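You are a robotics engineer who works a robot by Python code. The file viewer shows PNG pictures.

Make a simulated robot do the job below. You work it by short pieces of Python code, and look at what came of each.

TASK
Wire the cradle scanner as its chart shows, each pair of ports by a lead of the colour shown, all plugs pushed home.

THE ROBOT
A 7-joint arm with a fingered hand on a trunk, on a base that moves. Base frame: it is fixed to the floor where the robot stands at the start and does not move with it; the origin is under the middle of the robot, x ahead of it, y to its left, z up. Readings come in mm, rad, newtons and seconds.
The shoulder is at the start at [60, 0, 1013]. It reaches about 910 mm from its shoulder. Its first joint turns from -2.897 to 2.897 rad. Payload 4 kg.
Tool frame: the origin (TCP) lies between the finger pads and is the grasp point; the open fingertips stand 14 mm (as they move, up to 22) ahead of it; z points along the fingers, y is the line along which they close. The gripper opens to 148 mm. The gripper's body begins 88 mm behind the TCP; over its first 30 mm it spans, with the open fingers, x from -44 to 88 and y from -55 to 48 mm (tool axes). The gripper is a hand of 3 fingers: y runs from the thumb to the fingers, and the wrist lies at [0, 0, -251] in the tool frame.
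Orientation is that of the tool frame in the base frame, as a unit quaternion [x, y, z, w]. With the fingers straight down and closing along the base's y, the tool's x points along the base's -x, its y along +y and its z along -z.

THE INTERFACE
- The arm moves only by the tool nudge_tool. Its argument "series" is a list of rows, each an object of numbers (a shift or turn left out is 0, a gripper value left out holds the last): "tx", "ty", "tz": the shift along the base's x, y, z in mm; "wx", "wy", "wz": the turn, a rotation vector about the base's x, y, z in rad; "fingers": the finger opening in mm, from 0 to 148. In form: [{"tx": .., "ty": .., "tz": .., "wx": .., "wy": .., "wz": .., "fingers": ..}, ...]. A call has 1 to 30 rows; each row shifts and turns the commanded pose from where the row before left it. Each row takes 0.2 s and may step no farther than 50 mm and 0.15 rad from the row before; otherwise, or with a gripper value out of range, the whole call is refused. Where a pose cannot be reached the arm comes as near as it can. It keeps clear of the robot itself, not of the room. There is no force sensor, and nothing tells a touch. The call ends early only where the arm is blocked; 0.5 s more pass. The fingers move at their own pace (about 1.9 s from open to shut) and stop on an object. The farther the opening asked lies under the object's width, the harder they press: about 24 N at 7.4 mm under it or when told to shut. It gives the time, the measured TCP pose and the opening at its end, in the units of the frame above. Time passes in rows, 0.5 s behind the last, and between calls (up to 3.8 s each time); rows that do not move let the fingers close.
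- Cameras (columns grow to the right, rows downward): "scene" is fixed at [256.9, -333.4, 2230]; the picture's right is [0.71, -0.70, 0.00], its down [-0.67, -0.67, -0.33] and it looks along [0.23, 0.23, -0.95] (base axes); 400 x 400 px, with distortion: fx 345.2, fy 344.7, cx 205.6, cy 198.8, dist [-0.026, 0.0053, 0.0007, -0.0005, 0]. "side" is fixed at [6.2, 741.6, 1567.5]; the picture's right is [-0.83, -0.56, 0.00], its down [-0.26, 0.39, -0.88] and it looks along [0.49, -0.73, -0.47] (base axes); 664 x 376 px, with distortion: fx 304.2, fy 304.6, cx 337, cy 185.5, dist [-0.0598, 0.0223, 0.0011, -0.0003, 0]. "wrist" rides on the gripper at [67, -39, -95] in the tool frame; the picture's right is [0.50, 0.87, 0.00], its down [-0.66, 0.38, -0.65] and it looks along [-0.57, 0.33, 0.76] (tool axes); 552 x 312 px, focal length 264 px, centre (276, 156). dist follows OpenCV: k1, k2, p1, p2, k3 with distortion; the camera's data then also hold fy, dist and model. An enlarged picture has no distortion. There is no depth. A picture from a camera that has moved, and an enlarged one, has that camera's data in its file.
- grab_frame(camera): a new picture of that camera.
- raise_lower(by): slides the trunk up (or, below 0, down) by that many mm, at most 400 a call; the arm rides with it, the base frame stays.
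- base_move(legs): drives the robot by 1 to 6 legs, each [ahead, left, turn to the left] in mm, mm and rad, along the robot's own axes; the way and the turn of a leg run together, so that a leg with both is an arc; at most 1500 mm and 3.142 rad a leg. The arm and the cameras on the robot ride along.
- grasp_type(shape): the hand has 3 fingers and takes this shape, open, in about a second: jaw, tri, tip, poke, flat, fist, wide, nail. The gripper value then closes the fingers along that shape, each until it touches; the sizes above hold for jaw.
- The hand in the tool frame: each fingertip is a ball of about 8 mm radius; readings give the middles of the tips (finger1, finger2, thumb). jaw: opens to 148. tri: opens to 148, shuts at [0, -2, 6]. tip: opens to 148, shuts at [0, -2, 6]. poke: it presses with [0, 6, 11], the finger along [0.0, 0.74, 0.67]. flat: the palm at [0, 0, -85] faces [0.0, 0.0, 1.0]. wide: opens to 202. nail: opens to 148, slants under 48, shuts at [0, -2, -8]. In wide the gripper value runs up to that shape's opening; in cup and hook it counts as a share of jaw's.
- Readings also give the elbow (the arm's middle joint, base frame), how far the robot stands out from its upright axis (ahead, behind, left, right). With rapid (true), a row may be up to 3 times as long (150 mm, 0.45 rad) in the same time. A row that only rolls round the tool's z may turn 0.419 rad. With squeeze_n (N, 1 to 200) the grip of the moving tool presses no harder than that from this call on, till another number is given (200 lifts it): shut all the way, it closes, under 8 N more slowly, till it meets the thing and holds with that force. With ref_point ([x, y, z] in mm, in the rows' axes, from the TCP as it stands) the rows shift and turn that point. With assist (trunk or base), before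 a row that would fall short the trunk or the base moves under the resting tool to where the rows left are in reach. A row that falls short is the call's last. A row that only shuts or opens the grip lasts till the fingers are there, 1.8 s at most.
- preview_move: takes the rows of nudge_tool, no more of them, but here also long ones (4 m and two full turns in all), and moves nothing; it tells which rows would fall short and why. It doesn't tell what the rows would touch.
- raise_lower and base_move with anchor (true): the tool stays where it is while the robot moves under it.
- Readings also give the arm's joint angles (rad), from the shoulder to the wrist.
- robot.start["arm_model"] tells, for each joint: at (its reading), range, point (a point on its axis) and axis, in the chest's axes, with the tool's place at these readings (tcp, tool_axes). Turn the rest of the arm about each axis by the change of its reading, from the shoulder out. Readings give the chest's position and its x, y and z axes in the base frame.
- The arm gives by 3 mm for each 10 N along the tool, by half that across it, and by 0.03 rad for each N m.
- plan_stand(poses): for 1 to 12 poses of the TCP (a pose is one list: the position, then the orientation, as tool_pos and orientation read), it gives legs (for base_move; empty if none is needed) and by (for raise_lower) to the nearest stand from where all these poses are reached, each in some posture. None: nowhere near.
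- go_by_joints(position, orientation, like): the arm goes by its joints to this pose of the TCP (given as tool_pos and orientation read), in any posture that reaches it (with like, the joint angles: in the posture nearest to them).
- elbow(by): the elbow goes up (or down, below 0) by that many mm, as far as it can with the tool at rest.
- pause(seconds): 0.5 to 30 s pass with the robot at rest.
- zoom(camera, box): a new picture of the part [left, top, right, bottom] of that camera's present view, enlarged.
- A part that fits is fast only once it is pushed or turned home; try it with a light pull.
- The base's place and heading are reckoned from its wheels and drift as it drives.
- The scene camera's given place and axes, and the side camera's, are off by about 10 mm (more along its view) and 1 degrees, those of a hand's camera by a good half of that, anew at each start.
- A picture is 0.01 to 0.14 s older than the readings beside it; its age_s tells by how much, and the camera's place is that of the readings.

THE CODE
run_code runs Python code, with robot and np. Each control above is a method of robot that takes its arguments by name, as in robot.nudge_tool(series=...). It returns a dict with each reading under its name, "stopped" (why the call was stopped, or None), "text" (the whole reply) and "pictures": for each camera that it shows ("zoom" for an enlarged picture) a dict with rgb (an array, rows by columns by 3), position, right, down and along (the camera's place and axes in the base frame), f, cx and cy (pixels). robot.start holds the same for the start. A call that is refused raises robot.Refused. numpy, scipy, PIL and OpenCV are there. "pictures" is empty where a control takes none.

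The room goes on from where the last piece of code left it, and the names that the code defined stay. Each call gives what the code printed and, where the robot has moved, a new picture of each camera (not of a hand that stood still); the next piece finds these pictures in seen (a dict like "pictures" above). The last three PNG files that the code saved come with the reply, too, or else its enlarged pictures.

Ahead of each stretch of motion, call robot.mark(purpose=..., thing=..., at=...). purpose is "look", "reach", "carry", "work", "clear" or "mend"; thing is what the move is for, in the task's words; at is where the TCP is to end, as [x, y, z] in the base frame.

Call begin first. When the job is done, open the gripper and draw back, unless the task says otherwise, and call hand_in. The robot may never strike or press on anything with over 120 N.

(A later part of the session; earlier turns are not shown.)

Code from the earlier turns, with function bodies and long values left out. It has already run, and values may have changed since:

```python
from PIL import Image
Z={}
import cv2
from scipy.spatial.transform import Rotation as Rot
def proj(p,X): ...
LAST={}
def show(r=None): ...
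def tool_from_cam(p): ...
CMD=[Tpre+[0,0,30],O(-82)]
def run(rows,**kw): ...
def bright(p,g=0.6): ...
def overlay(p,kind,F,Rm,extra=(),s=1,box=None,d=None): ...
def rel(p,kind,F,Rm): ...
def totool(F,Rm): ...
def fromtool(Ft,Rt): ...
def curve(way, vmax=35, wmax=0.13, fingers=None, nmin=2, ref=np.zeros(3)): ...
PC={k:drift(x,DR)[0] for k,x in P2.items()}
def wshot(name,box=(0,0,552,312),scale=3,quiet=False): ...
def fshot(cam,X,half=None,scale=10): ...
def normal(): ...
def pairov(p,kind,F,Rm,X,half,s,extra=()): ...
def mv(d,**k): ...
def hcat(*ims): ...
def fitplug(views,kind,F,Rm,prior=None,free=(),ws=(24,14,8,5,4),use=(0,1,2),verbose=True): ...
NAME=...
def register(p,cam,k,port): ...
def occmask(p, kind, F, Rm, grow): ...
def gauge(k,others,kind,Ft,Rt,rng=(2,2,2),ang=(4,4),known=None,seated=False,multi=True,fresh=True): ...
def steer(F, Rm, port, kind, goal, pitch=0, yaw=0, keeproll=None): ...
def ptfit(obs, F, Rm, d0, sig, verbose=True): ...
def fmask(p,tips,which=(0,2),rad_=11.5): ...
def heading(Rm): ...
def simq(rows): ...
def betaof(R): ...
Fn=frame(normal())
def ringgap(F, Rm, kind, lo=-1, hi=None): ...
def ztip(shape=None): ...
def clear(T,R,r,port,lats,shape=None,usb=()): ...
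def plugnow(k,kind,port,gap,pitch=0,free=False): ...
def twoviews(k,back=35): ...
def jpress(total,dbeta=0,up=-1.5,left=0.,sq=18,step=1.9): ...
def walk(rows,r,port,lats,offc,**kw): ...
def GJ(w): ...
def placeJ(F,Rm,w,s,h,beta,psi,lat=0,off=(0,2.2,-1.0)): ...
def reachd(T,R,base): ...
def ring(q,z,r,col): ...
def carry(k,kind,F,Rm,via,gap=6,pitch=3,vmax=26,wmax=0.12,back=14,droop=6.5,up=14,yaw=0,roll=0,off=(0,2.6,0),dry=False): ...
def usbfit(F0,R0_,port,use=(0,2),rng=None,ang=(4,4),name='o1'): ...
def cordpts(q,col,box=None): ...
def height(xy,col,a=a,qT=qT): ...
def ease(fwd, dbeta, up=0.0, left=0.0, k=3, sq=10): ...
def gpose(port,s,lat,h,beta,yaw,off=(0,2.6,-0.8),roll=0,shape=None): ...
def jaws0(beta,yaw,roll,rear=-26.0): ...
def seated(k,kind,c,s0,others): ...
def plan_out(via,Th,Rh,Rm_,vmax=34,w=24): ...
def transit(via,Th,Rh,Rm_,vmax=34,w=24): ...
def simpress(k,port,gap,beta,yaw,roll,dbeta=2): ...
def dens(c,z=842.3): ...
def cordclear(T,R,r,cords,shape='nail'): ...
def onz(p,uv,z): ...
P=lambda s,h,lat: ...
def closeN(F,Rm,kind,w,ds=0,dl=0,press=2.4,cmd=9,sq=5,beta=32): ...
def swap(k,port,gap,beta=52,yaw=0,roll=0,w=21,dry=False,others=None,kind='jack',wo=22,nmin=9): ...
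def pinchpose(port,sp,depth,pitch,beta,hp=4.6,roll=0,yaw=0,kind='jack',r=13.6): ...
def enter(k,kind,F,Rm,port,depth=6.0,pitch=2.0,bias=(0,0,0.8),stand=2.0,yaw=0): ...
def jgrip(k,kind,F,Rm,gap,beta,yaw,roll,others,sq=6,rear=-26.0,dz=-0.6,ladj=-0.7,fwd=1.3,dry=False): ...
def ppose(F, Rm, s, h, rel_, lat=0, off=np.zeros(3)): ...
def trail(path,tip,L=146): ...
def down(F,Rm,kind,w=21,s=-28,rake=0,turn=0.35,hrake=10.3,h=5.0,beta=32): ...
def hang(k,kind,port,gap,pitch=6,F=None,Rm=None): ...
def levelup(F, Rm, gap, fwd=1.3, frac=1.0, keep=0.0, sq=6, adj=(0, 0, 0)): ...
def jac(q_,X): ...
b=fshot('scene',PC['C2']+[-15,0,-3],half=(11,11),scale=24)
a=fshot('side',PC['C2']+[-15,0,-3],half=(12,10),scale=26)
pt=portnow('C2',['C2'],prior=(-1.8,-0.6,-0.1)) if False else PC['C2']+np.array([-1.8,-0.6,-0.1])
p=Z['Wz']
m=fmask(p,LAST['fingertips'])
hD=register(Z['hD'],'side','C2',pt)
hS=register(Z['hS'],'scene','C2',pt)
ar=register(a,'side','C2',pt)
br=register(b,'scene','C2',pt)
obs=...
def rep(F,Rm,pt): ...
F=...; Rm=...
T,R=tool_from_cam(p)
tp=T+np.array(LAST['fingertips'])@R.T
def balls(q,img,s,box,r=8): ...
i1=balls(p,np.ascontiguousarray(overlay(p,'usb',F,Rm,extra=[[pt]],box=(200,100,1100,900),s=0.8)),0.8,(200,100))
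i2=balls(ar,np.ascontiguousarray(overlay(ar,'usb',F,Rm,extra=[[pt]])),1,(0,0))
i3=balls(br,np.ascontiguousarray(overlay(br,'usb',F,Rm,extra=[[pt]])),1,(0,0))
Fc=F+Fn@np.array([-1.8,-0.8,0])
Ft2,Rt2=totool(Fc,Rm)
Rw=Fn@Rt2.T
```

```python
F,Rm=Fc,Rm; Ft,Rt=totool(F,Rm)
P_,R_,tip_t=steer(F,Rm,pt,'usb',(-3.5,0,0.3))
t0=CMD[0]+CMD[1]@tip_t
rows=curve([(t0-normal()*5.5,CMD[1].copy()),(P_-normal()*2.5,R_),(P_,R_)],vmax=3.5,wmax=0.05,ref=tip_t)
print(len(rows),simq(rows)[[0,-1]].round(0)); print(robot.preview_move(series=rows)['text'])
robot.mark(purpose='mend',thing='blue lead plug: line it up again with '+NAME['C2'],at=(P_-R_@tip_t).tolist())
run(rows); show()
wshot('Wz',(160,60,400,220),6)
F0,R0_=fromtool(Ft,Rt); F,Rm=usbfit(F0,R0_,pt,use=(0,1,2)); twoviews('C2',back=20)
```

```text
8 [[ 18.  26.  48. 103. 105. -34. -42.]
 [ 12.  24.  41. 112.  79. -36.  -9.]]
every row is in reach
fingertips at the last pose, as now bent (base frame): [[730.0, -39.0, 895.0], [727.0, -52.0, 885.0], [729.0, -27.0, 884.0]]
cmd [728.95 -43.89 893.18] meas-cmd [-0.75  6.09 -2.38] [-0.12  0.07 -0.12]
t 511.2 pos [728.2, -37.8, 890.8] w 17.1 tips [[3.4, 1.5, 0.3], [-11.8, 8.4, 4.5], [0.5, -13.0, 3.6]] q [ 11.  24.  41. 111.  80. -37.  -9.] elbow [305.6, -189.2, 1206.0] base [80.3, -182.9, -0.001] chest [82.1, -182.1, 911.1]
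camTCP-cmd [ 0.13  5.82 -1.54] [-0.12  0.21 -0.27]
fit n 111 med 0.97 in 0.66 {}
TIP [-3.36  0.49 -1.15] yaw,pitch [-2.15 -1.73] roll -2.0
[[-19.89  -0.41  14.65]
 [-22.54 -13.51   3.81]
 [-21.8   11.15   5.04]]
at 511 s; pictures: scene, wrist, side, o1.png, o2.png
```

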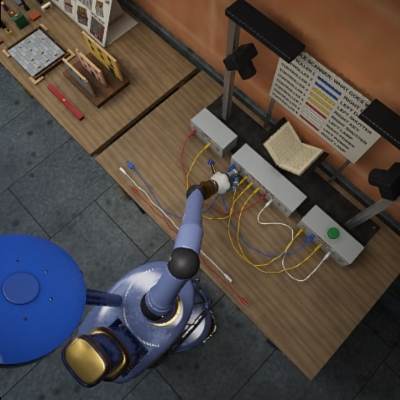

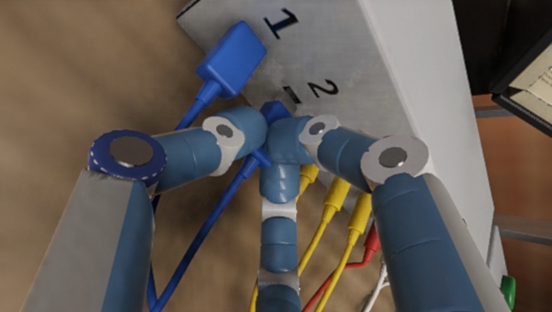

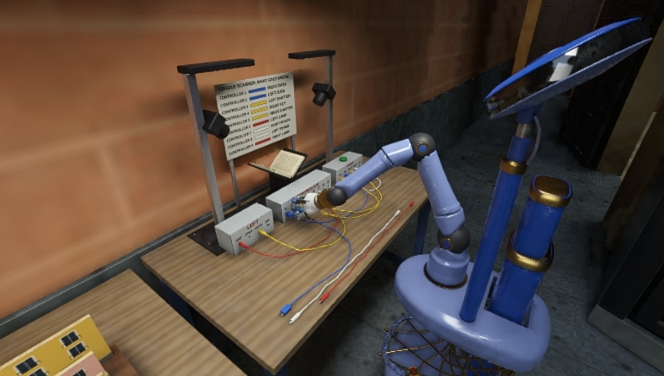

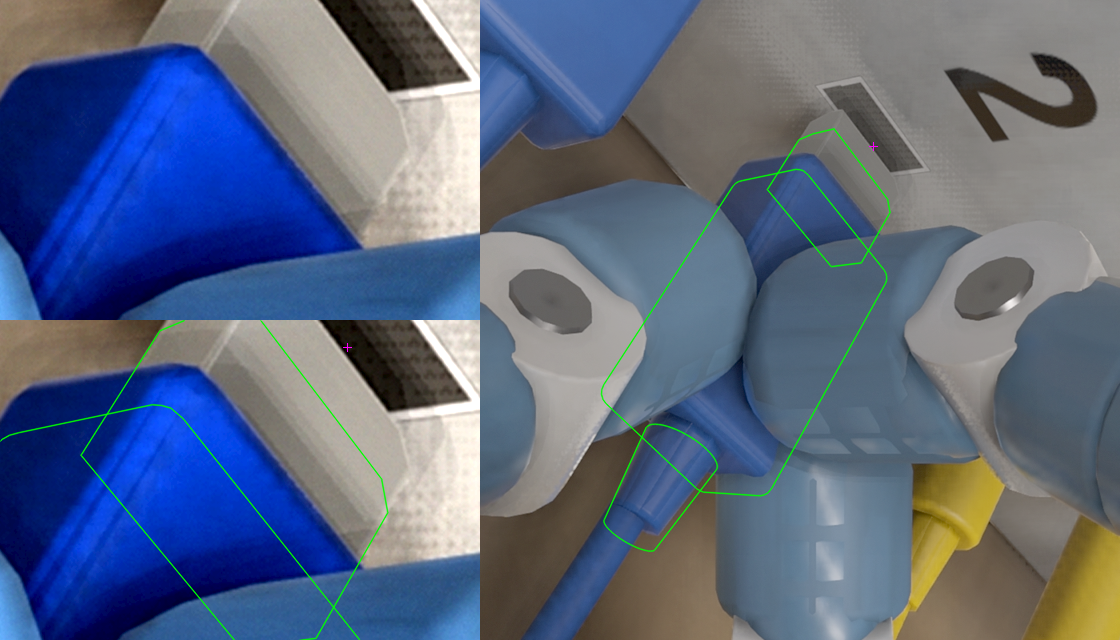

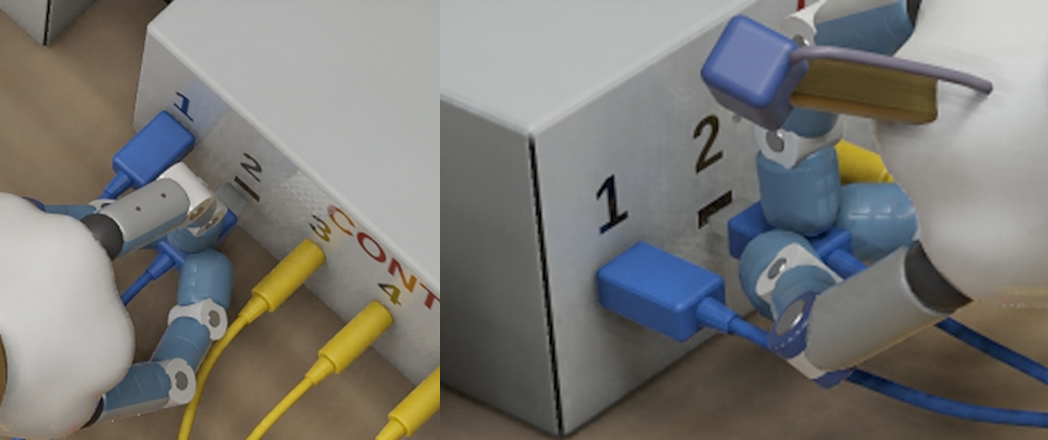

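```python
Ft,Rt=totool(F+Fn@np.array([1.0,1.0,0]),Rm)
F,Rm,port,e=gauge('C2',[],'usb',Ft,Rt,rng=(2,2,2),ang=(4,4),known=(np.array([-0.8,-0.6,-0.1]),1.5))
b=fshot('scene',PC['C2']+[-10,0,0],half=(8,8),scale=32); a=fshot('side',PC['C2']+[-10,0,0],half=(9,8),scale=32)
Image.fromarray(hcat(bright(b,0.8)['rgb'],bright(a,0.8)['rgb'])).save('o3.png')
```

```text
camTCP-cmd [ 0.13  5.82 -1.54] [-0.12  0.21 -0.27]
   C2 q 1.0 grow -0.18 on z [-0.21  0.68  0.  ] 
fit n 110 med 0.52 in 0.75 {}
wrist TIP (in,left,up) [-2.97 -0.12 -0.46] yaw,pitch [-1.52 -0.53] roll -1.4
fit n 189 med 0.49 in 0.86 {}
three TIP (in,left,up) [-3.15  0.2  -0.22] yaw,pitch [-1.34 -0.54] roll -2.1
shift [-0.03  0.51 -0.22] in tool [ 4.63 -0.22 26.14] [0.53 0.22 0.82]
[[-21.53  -0.92  14.43]
 [-24.58 -13.97   3.64]
 [-23.47  10.67   4.86]]
at 511 s; pictures: o2.png, o1.png, o3.png
```

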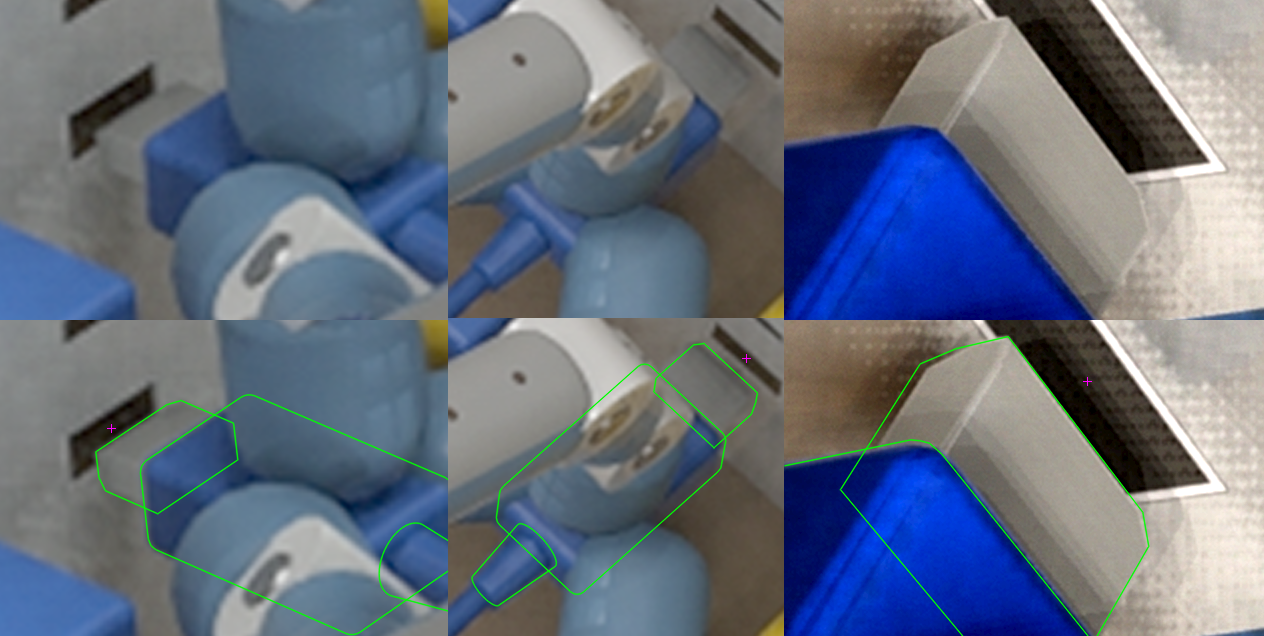

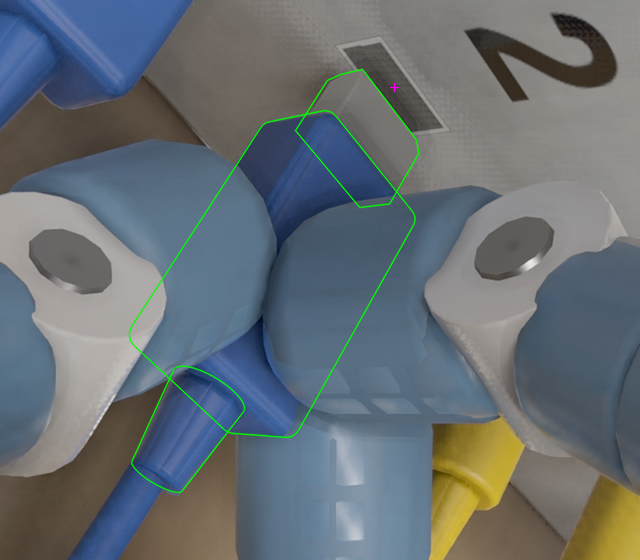

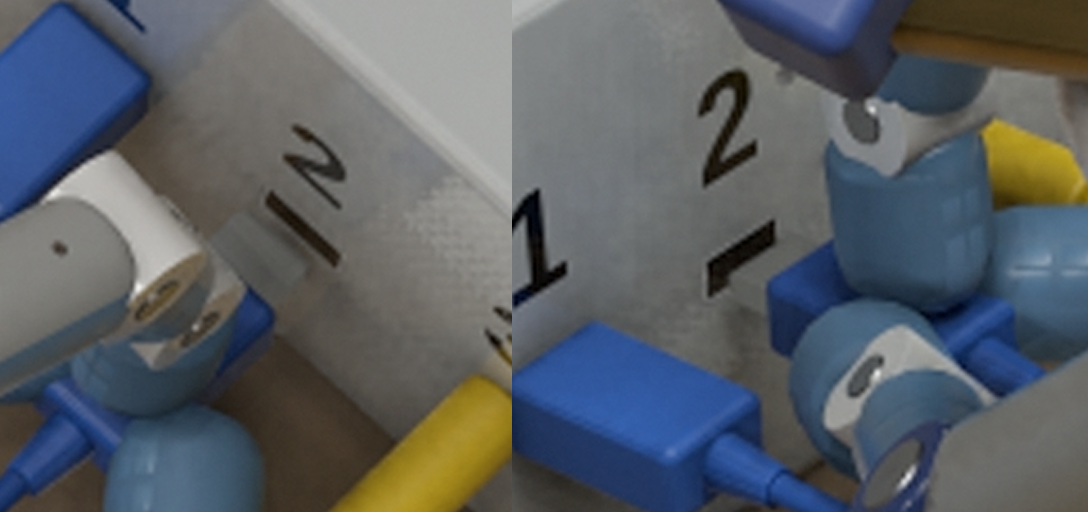

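```python
Ft,Rt=totool(F,Rm)
robot.mark(purpose='work',thing='blue lead plug into '+NAME['C2'],at=(CMD[0]+Fn@np.array([6,-0.1,0.3])).tolist())
run([mv((1.2,-0.1,0.3)),mv((1.6,0,0)),mv((1.6,0,0)),mv((1.6,0,0))]); show()
wshot('Wz',(160,60,400,220),6)
F0,R0_=fromtool(Ft,Rt); F,Rm=usbfit(F0,R0_,port,use=(0,2),rng=(2,2,2)); twoviews('C2',back=20)
```

```text
cmd [734.95 -44.08 893.48] meas-cmd [-0.95  6.08 -0.68] [-0.07  0.06 -0.22]
t 512.5 pos [734.0, -38.0, 892.8] w 15.9 tips [[5.5, 3.6, 1.6], [-13.0, 8.0, 5.0], [0.1, -14.6, 5.7]] q [ 11.  25.  41. 110.  80. -37. -10.] elbow [307.8, -188.5, 1205.1] base [80.2, -182.9, -0.001] chest [81.8, -182.1, 911.1]
camTCP-cmd [-1.84  5.87  0.45] [-0.21  0.13 -0.28]
fit n 75 med 0.41 in 0.83 {}
TIP [ 1.26 -0.46 -0.78] yaw,pitch [0.33 0.61] roll -1.3
[[-18.97  -0.53  19.43]
 [-25.57 -12.6    5.87]
 [-22.22  13.32   6.21]]
at 512 s; pictures: scene, wrist, side, o1.png, o2.png
```

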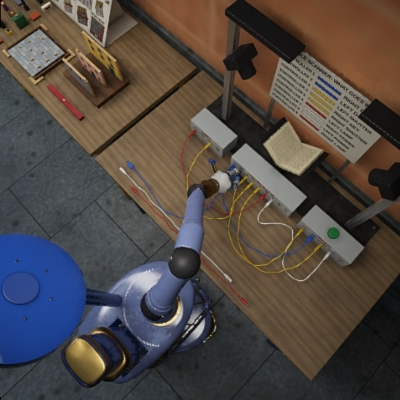

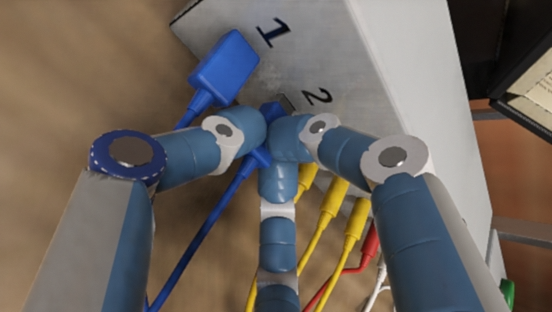

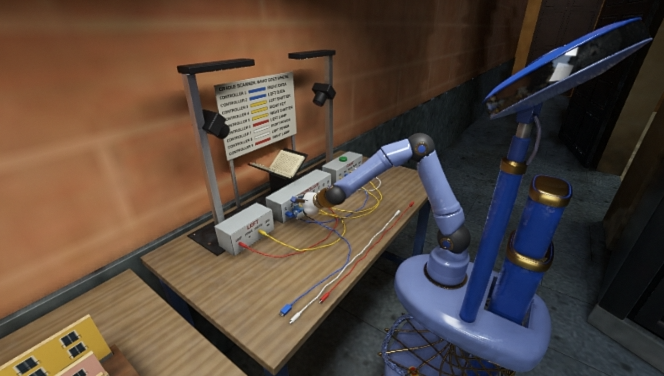

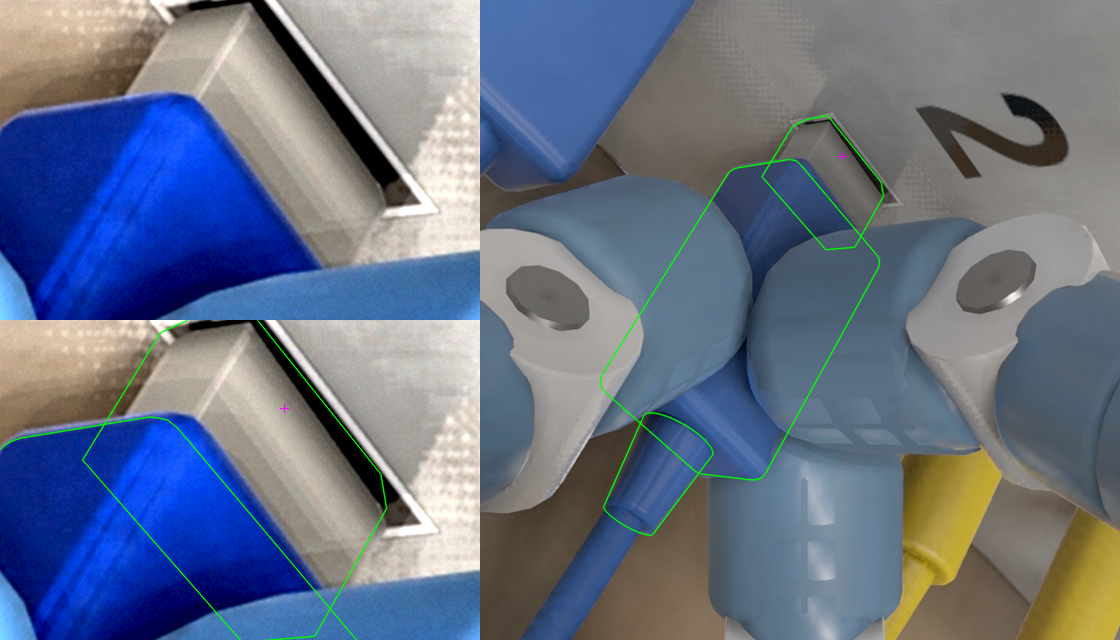

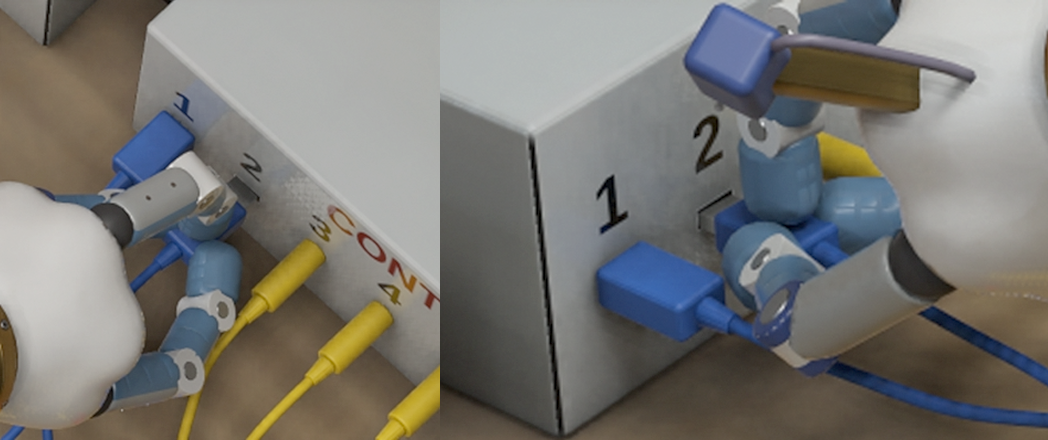

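```python
Ft,Rt=totool(F,Rm)
run([mv((0.8,0.1,0.4)),mv((1.4,0,0.1)),mv((1.6,0,0))]); show()
wshot('Wz',(160,60,400,220),6)
F0,R0_=fromtool(Ft,Rt); F,Rm=usbfit(F0,R0_,port,use=(0,2),rng=(2,2,2)); twoviews('C2',back=20)
```

```text
cmd [738.75 -44.04 893.98] meas-cmd [-3.85  5.54 -0.98] [-0.26  0.25 -0.2 ]
t 513.6 pos [734.9, -38.5, 893.0] w 14.5 tips [[1.9, 2.1, 0.1], [-12.1, 8.9, 5.1], [0.4, -12.1, 5.0]] q [ 10.  25.  41. 109.  80. -37. -11.] elbow [311.6, -191.3, 1203.3] base [80.2, -182.9, -0.001] chest [81.4, -182.1, 911.1]
camTCP-cmd [-4.87  6.04 -1.4 ] [-0.34  0.25 -0.15]
fit n 70 med 0.44 in 0.89 {}
TIP [ 1.12 -0.78 -1.9 ] yaw,pitch [ 0.15 -0.6 ] roll 1.0
[[-21.91  -0.15  16.27]
 [-23.99 -12.62   5.91]
 [-21.45  11.66   6.89]]
at 514 s; pictures: scene, wrist, side, o1.png, o2.png
```

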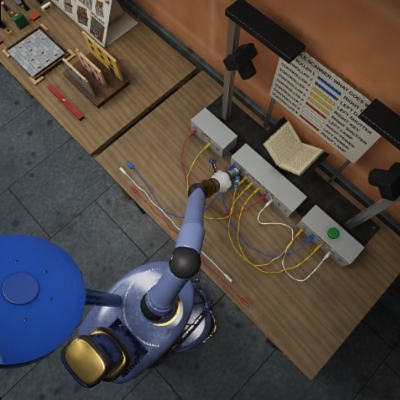

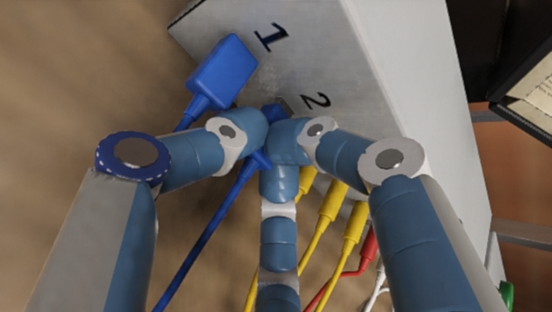

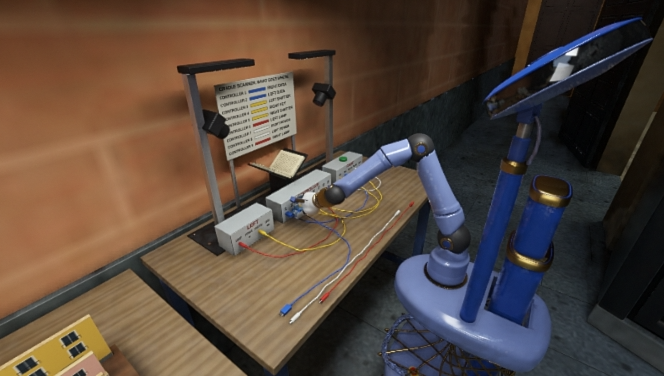

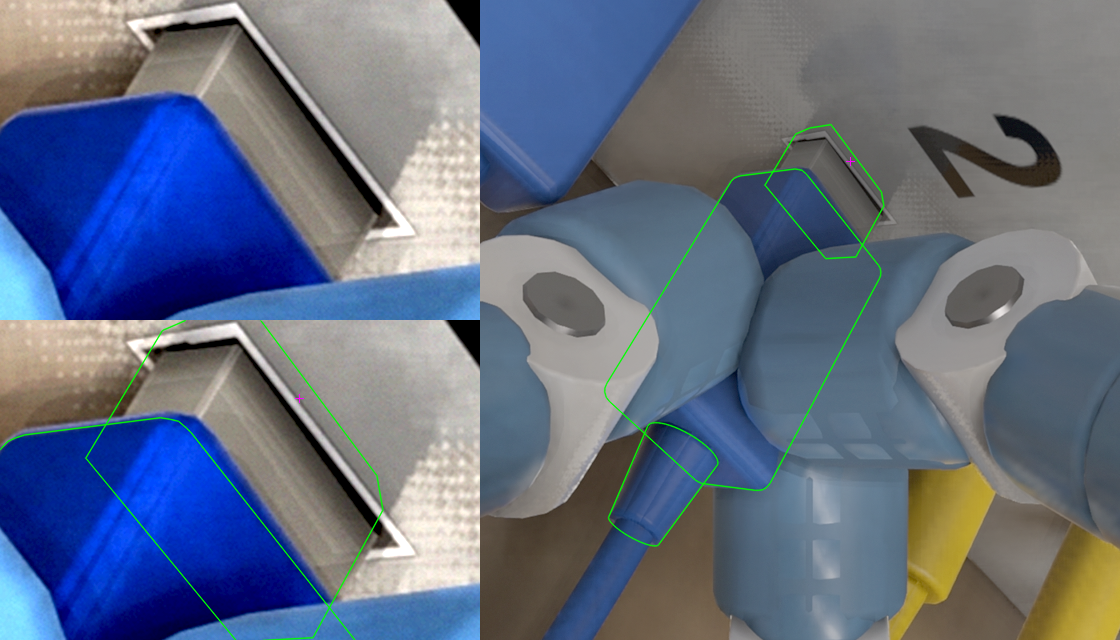

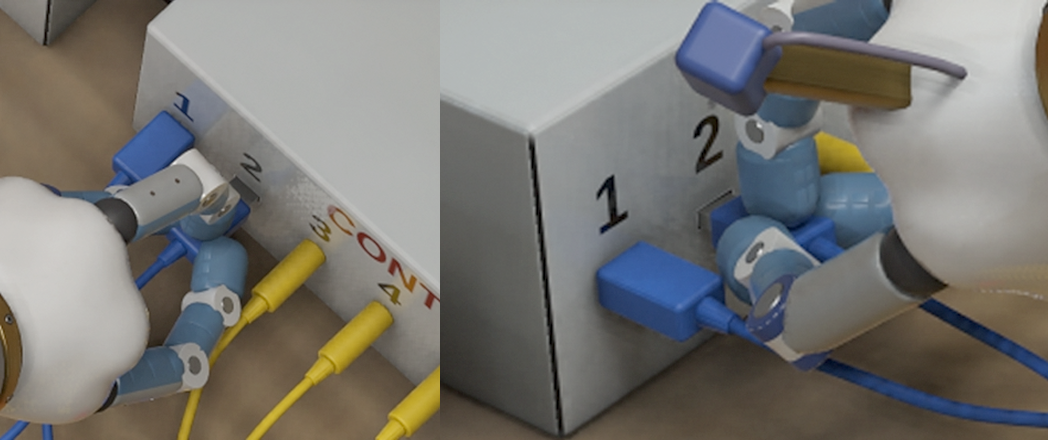

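```python
robot.mark(purpose='work',thing='blue lead plug: press it home in '+NAME['C2'],at=(CMD[0]+Fn@np.array([7,0,-0.8])).tolist())
Ft,Rt=totool(F,Rm)
jpress(6.5,up=-0.8,sq=17,step=1.7)
wshot('Wz',(160,60,400,220),6)
F0,R0_=fromtool(Ft,Rt); F,Rm=usbfit(F0,R0_,port,use=(0,2),rng=(3,2,2)); twoviews('C2',back=20)
```

```text
cmd [745.25 -44.15 893.18] meas-cmd [-2.65  5.95 -1.58] [-0.09  0.16 -0.24]
t 515.1 pos [742.6, -38.2, 891.6] w 13.5 tips [[5.0, 2.8, 1.9], [-12.1, 8.9, 5.1], [0.2, -11.7, 3.9]] q [ 10.  26.  41. 108.  80. -37. -12.] elbow [315.5, -191.8, 1202.1] base [80.2, -182.9, -0.001] chest [81.4, -182.1, 911.1]
camTCP-cmd [-2.95  6.23 -2.18] [-0.16  0.09 -0.25]
fit n 75 med 0.99 in 0.67 {}
TIP [ 4.73 -3.51 -2.73] yaw,pitch [-4.8  -1.93] roll 1.1
[[-14.41   1.36  16.55]
 [-18.34 -12.06   4.54]
 [-18.81  11.9    6.21]]
at 515 s; pictures: scene, wrist, side, o1.png, o2.png
```

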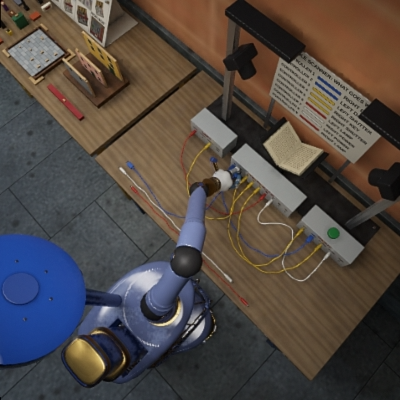

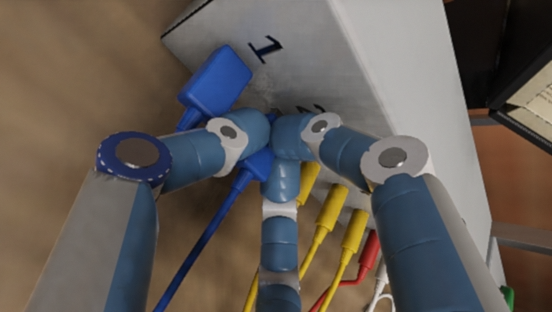

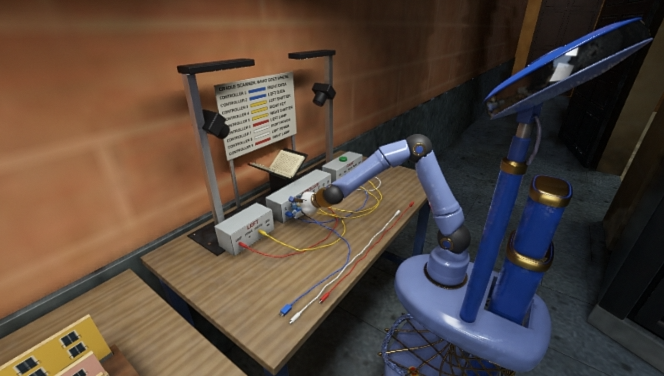

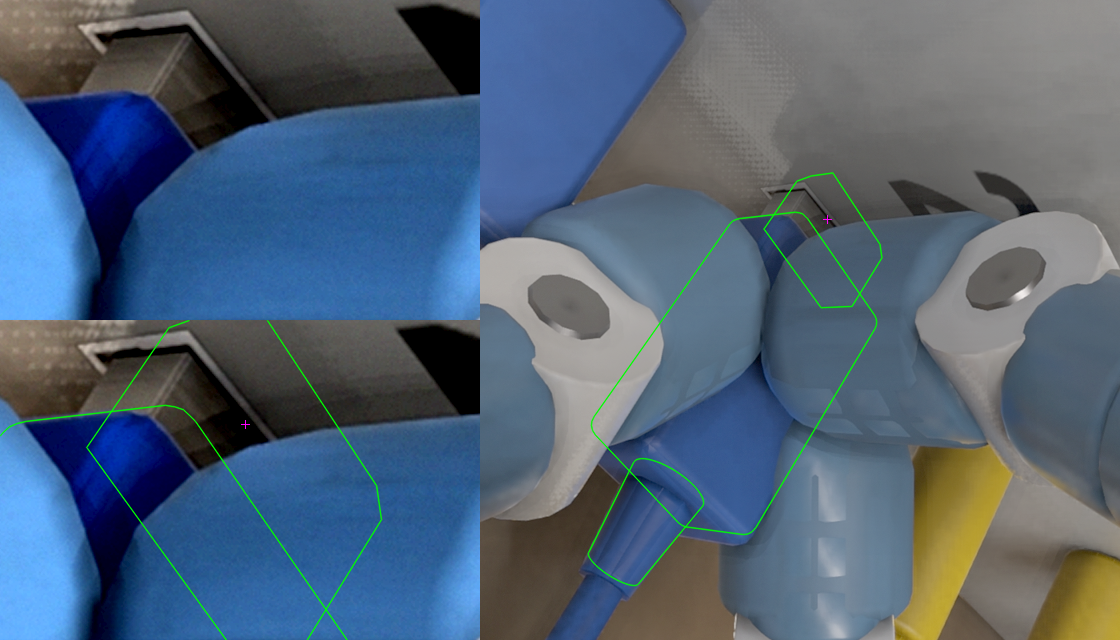

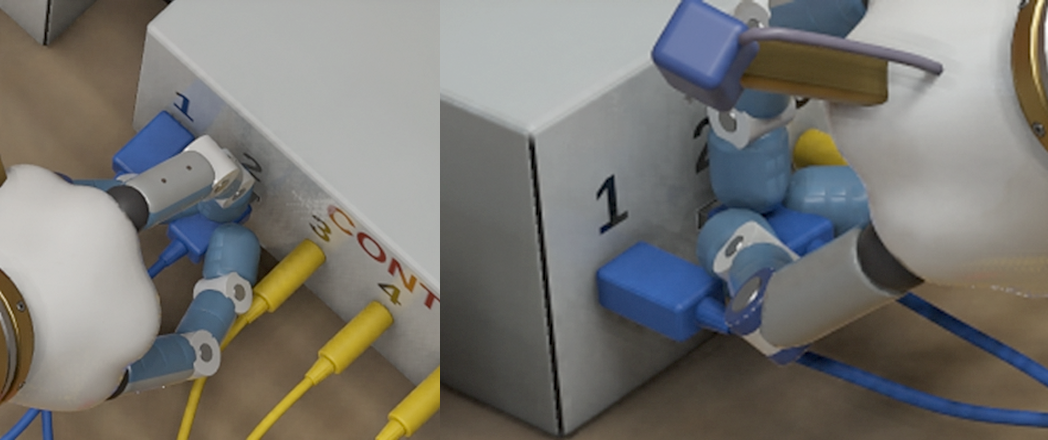

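```python
b=fshot('scene',PC['C2']+[-18,0,0],half=(9,9),scale=30); a=fshot('side',PC['C2']+[-15,0,0],half=(10,9),scale=30)
Image.fromarray(hcat(bright(b,0.8)['rgb'],bright(a,0.8)['rgb'])).save('o3.png')
Image.fromarray(bright(Z['Wz'],0.7)['rgb']).save('o1.png')
```

```text
at 515 s; pictures: o3.png, o1.png
```

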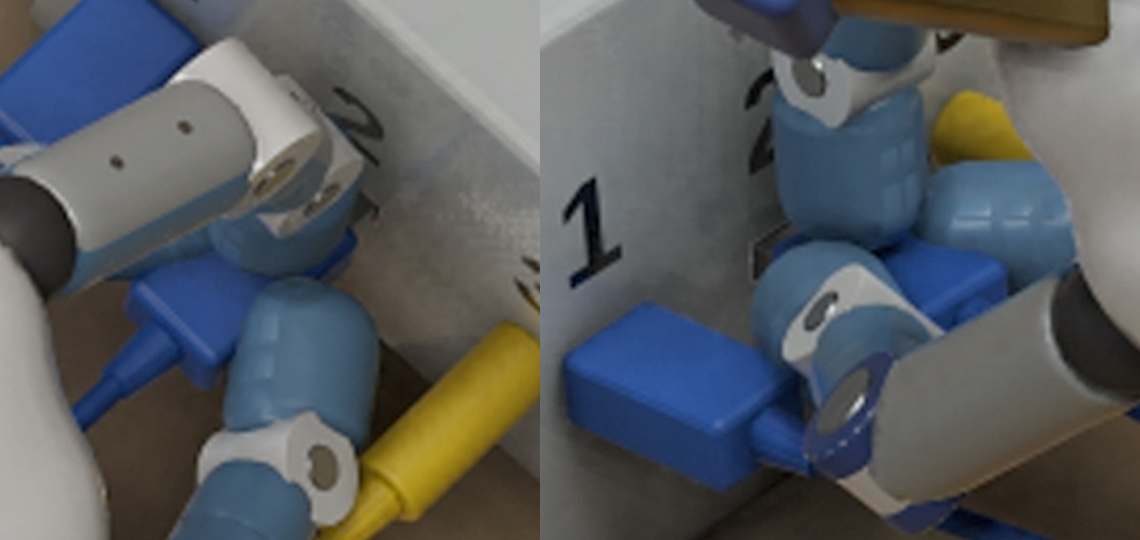

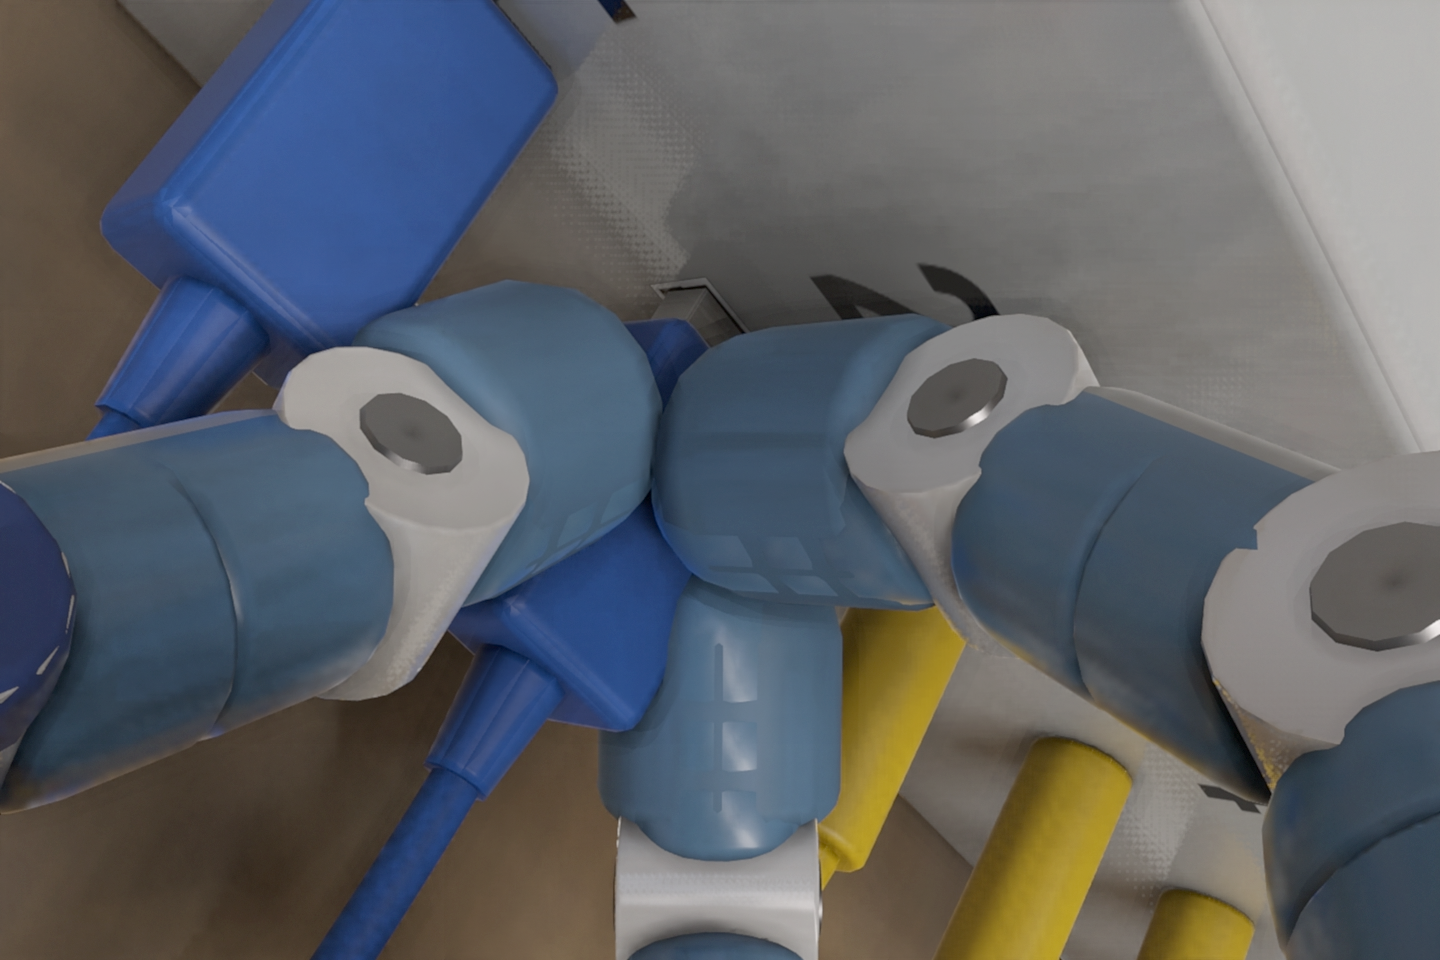

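```python
p=Z['Wz']; m=fmask(p,LAST['fingertips'])
pt=port+Fn@np.array([-0.5,0.5,-0.8])
ar=register(a,'side','C2',pt); br=register(b,'scene','C2',pt)
obs=[(p,np.array([676,328.]),lambda d:(-0.5,8.0,5.1),3),(p,np.array([624,713.]),lambda d:(-29.2,-8.1,5.1),3),(p,np.array([510,603.]),lambda d:(-29.2,8.1,5.1),3),(p,np.array([458,780.]),lambda d:(-39.6,0,0),2),
     (ar,np.array([460,270.]),lambda d:(-29.2,-8.1,5.1),1.),
     (br,np.array([135,290.]),lambda d:(-29.2,8.1,5.1),1.),(br,np.array([213,365.]),lambda d:(-29.2,-8.1,5.1),1.),(br,np.array([351,235.]),lambda d:(-0.4,-8.1,5.1),1.)]
F,Rm,_=ptfit(obs,pt+Fn@np.array([-5.5,0,0]),Fn.copy(),{},{}); rep(F,Rm,pt)
F,Rm=fitplug([(p,m,1)],'usb',F,Rm,prior=lambda F_,R_,R0=Rm.copy(),F0=F.copy(): np.r_[np.degrees(Rot.from_matrix(R0.T@R_).as_rotvec())*0.5,(F_-F0)*1.0],ws=(7,5,4),use=(0,2)); rep(F,Rm,pt)
g_,pt2=ringgap(F,Rm,'usb'); print(pt2-PC['C2'])
Image.fromarray(overlay(p,'usb',F,Rm,extra=[[pt2]],box=(300,150,1100,850),s=1.1)).save('o1.png')
T,R=tool_from_cam(p); print(clear(T,R,13,pt2,[36,-36],'jaw',usb=(36,)))
for d,r_ in (((-1.5,-1,0),16.5),((-5,-1,1),19),((-12,0,1),20.5),((-12,0,-8),20.5),((-12,0,-8),17),((-6,0,-5),17)):
    print(d,r_,clear(T+Fn@np.array(d,float),R,r_,pt2,[36,-36],'jaw',usb=(36,)))
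```

```text
[[-0.0, -1.8], [-0.0, 0.7], [-0.0, 0.1], [-0.1, -0.2], [0.7, -0.5], [0.1, -0.8], [0.5, 0.2], [0.8, 0.5]]
TIP [ 3.56  0.73 -1.91] yaw,pitch [-0.24 -3.34] roll 7.1
[[-12.94  -1.55  16.05]
 [-17.62 -14.59   3.89]
 [-16.22   9.33   5.65]]
fit n 76 med 0.56 in 0.74 {}
TIP [ 4.16 -2.68 -3.4 ] yaw,pitch [-1.55 -1.36] roll 6.4
[[-13.06   1.36  18.27]
 [-17.86 -11.8    6.29]
 [-16.95  12.15   7.99]]
rim: score 0.29 gap 6.3 offset 0.0 0.4
[ 0.9  -1.6  -3.95]
{36: (-1.5, 1.6), -36: (6.8, 6.1), 'table': 33.5, 'panel': 3.1}
(-1.5, -1, 0) 16.5 {36: (-2.9, -0.8), -36: (3.9, 2.9), 'table': 31.9, 'panel': 2.6}
(-5, -1, 1) 19 {36: (-2.7, -1.5), -36: (3.8, 1.5), 'table': 31.8, 'panel': 4.7}
(-12, 0, 1) 20.5 {36: (-0.9, -2.4), -36: (6.4, 1.4), 'table': 31.2, 'panel': 10.8}
(-12, 0, -8) 20.5 {36: (-2.8, -10.6), -36: (6.2, -3.7), 'table': 22.2, 'panel': 10.8}
(-12, 0, -8) 17 {36: (-1.0, -7.5), -36: (7.7, -1.2), 'table': 23.7, 'panel': 12.8}
(-6, 0, -5) 17 {36: (-4.1, -5.7), -36: (4.9, 0.2), 'table': 26.7, 'panel': 6.8}
at 515 s; pictures: o1.png
```

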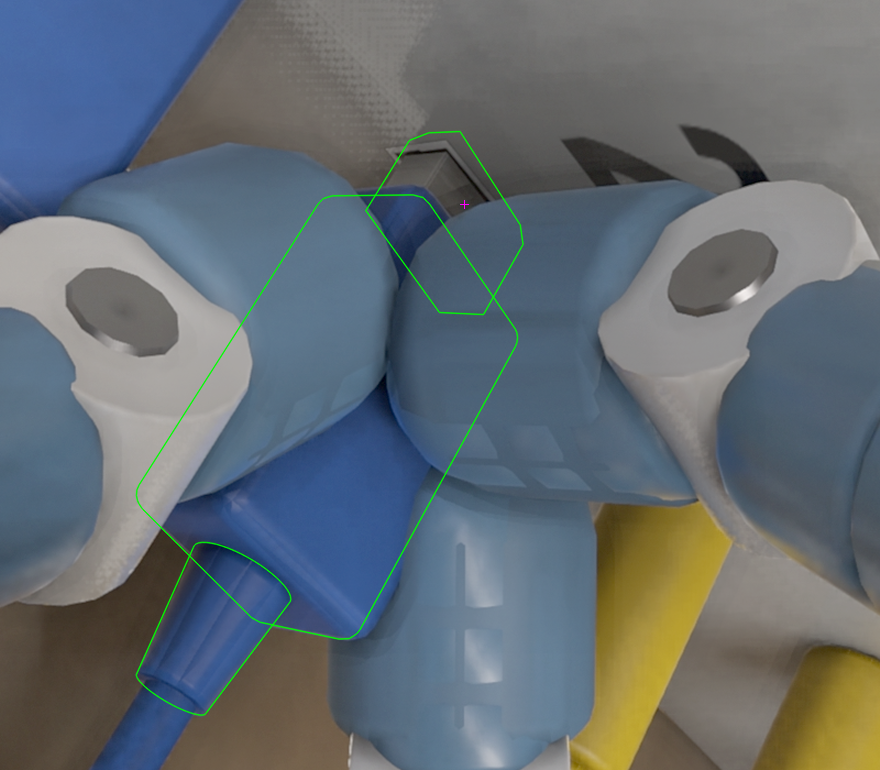

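```python
robot.mark(purpose='work',thing='blue lead plug: settle it in '+NAME['C2'],at=(CMD[0]+Fn@np.array([0,-0.5,-3])).tolist())
run([mv((0.2,-0.3,-1.5)),mv((0,-0.2,-1.5))]); show()
p=wshot('Wz',(160,60,400,220),6)
b=fshot('scene',PC['C2']+[-18,0,0],half=(9,9),scale=30); a=fshot('side',PC['C2']+[-15,0,0],half=(10,9),scale=30)
Image.fromarray(hcat(bright(b,0.8)['rgb'],bright(a,0.8)['rgb'])).save('o3.png')
Image.fromarray(bright(Z['Wz'],0.7)['rgb']).save('o1.png')
```

```text
cmd [745.44 -44.65 890.18] meas-cmd [-1.54  6.15  0.62] [-0.12  0.07 -0.12]
t 516.0 pos [743.9, -38.5, 890.8] w 14.5 tips [[6.9, 4.7, 3.3], [-12.1, 8.9, 5.1], [0.2, -11.7, 3.9]] q [ 10.  27.  41. 108.  80. -37. -11.] elbow [316.0, -188.0, 1201.1] base [80.3, -182.9, -0.001] chest [81.5, -182.2, 911.1]
camTCP-cmd [-1.93  6.1   1.05] [-0.13  0.13 -0.11]
at 516 s; pictures: scene, wrist, side, o3.png, o1.png
```

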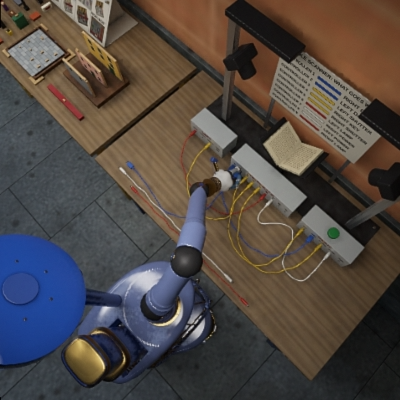

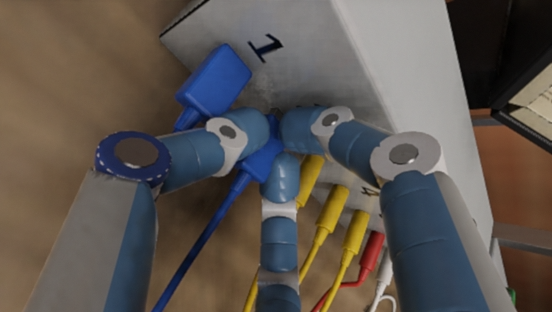

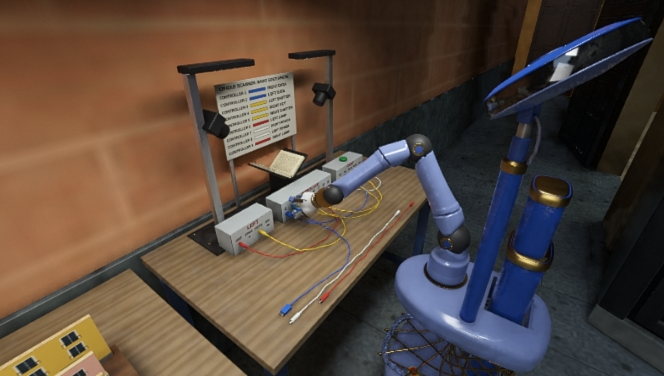

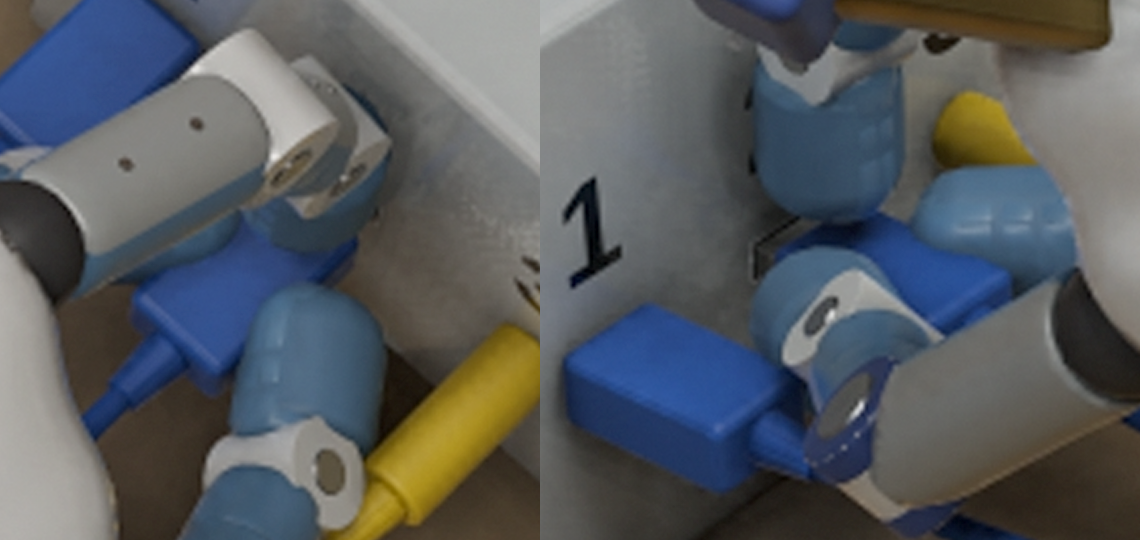

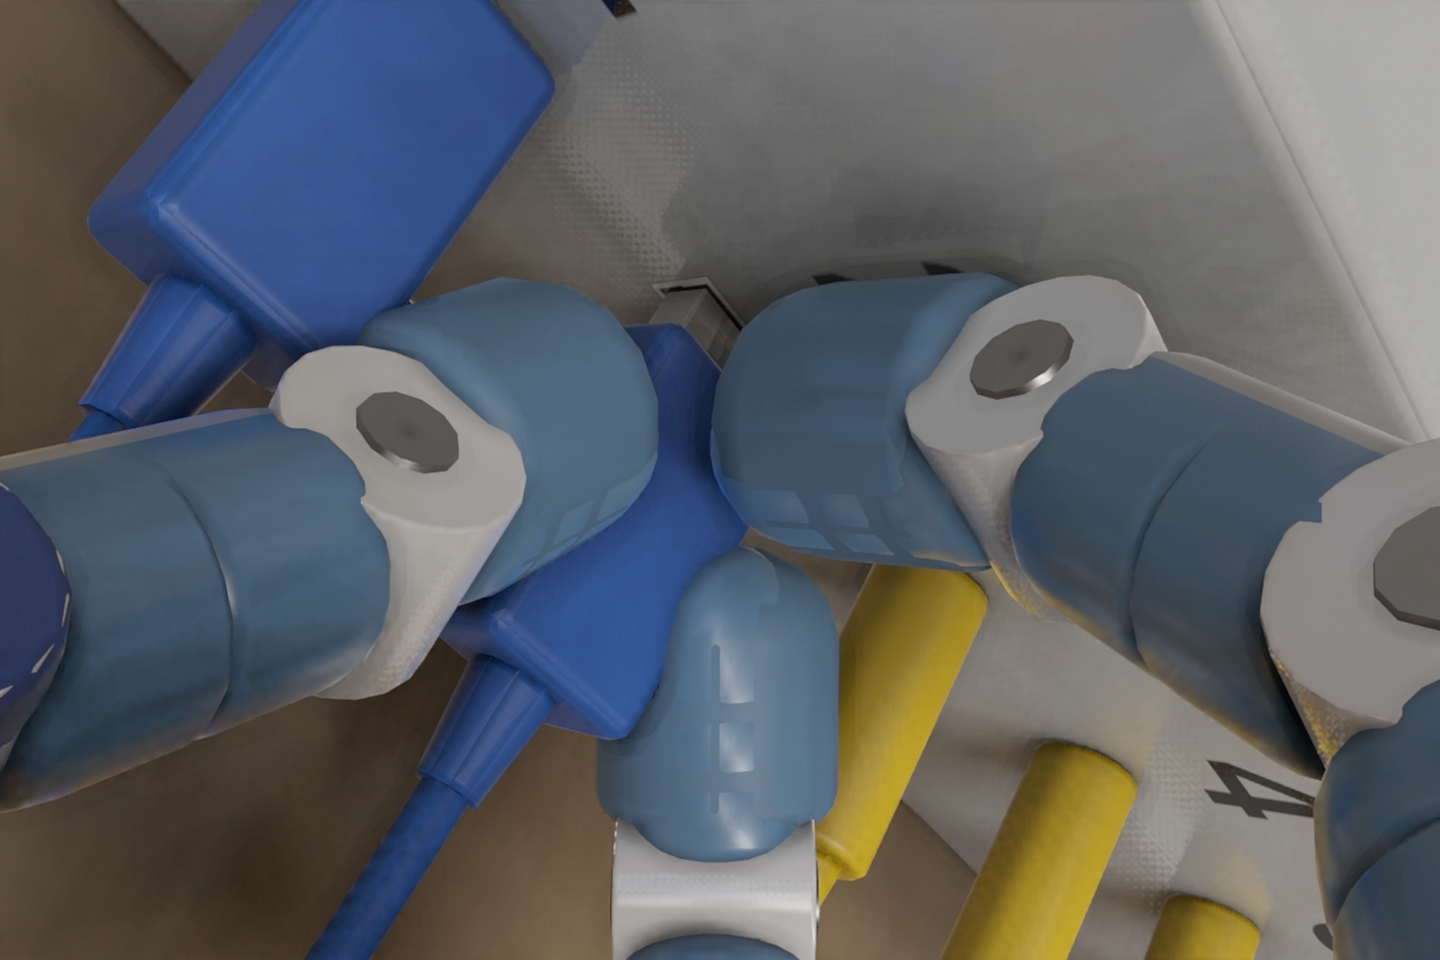

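```python
rows=[mv((-1.6,-1,0)),mv((-0.6,-1.2,0),fingers=25),mv((-2.5,0,0.5)),mv((-5.5,1.2,1.0)),mv((-4.5,1.0,0.5))]
robot.mark(purpose='mend',thing='blue lead plug: regrip at its rear corners',at=(CMD[0]+Fn@np.array([-14.7,0,2])).tolist())
run(rows); show()
p=wshot('Wz',(160,60,400,220),6)
b=fshot('scene',PC['C2']+[-18,0,0],half=(9,9),scale=30); a=fshot('side',PC['C2']+[-15,0,0],half=(10,9),scale=30)
Image.fromarray(hcat(bright(b,0.8)['rgb'],bright(a,0.8)['rgb'])).save('o3.png')
Image.fromarray(bright(Z['Wz'],0.7)['rgb']).save('o1.png')
```

```text
cmd [730.75 -44.41 892.18] meas-cmd [-0.25  5.71 -1.58] [-0.14  0.02 -0.1 ]
t 517.5 pos [730.5, -38.7, 890.6] w 24.7 tips [[9.9, 5.2, 1.8], [-17.3, 12.3, 4.7], [0.5, -17.3, 4.5]] q [ 10.  25.  41. 111.  79. -37.  -9.] elbow [307.6, -187.8, 1205.2] base [80.3, -182.9, -0.001] chest [82.0, -182.1, 911.1]
camTCP-cmd [-0.63  7.28 -1.58] [-0.15  0.08 -0.17]
at 517 s; pictures: scene, wrist, side, o3.png, o1.png
```

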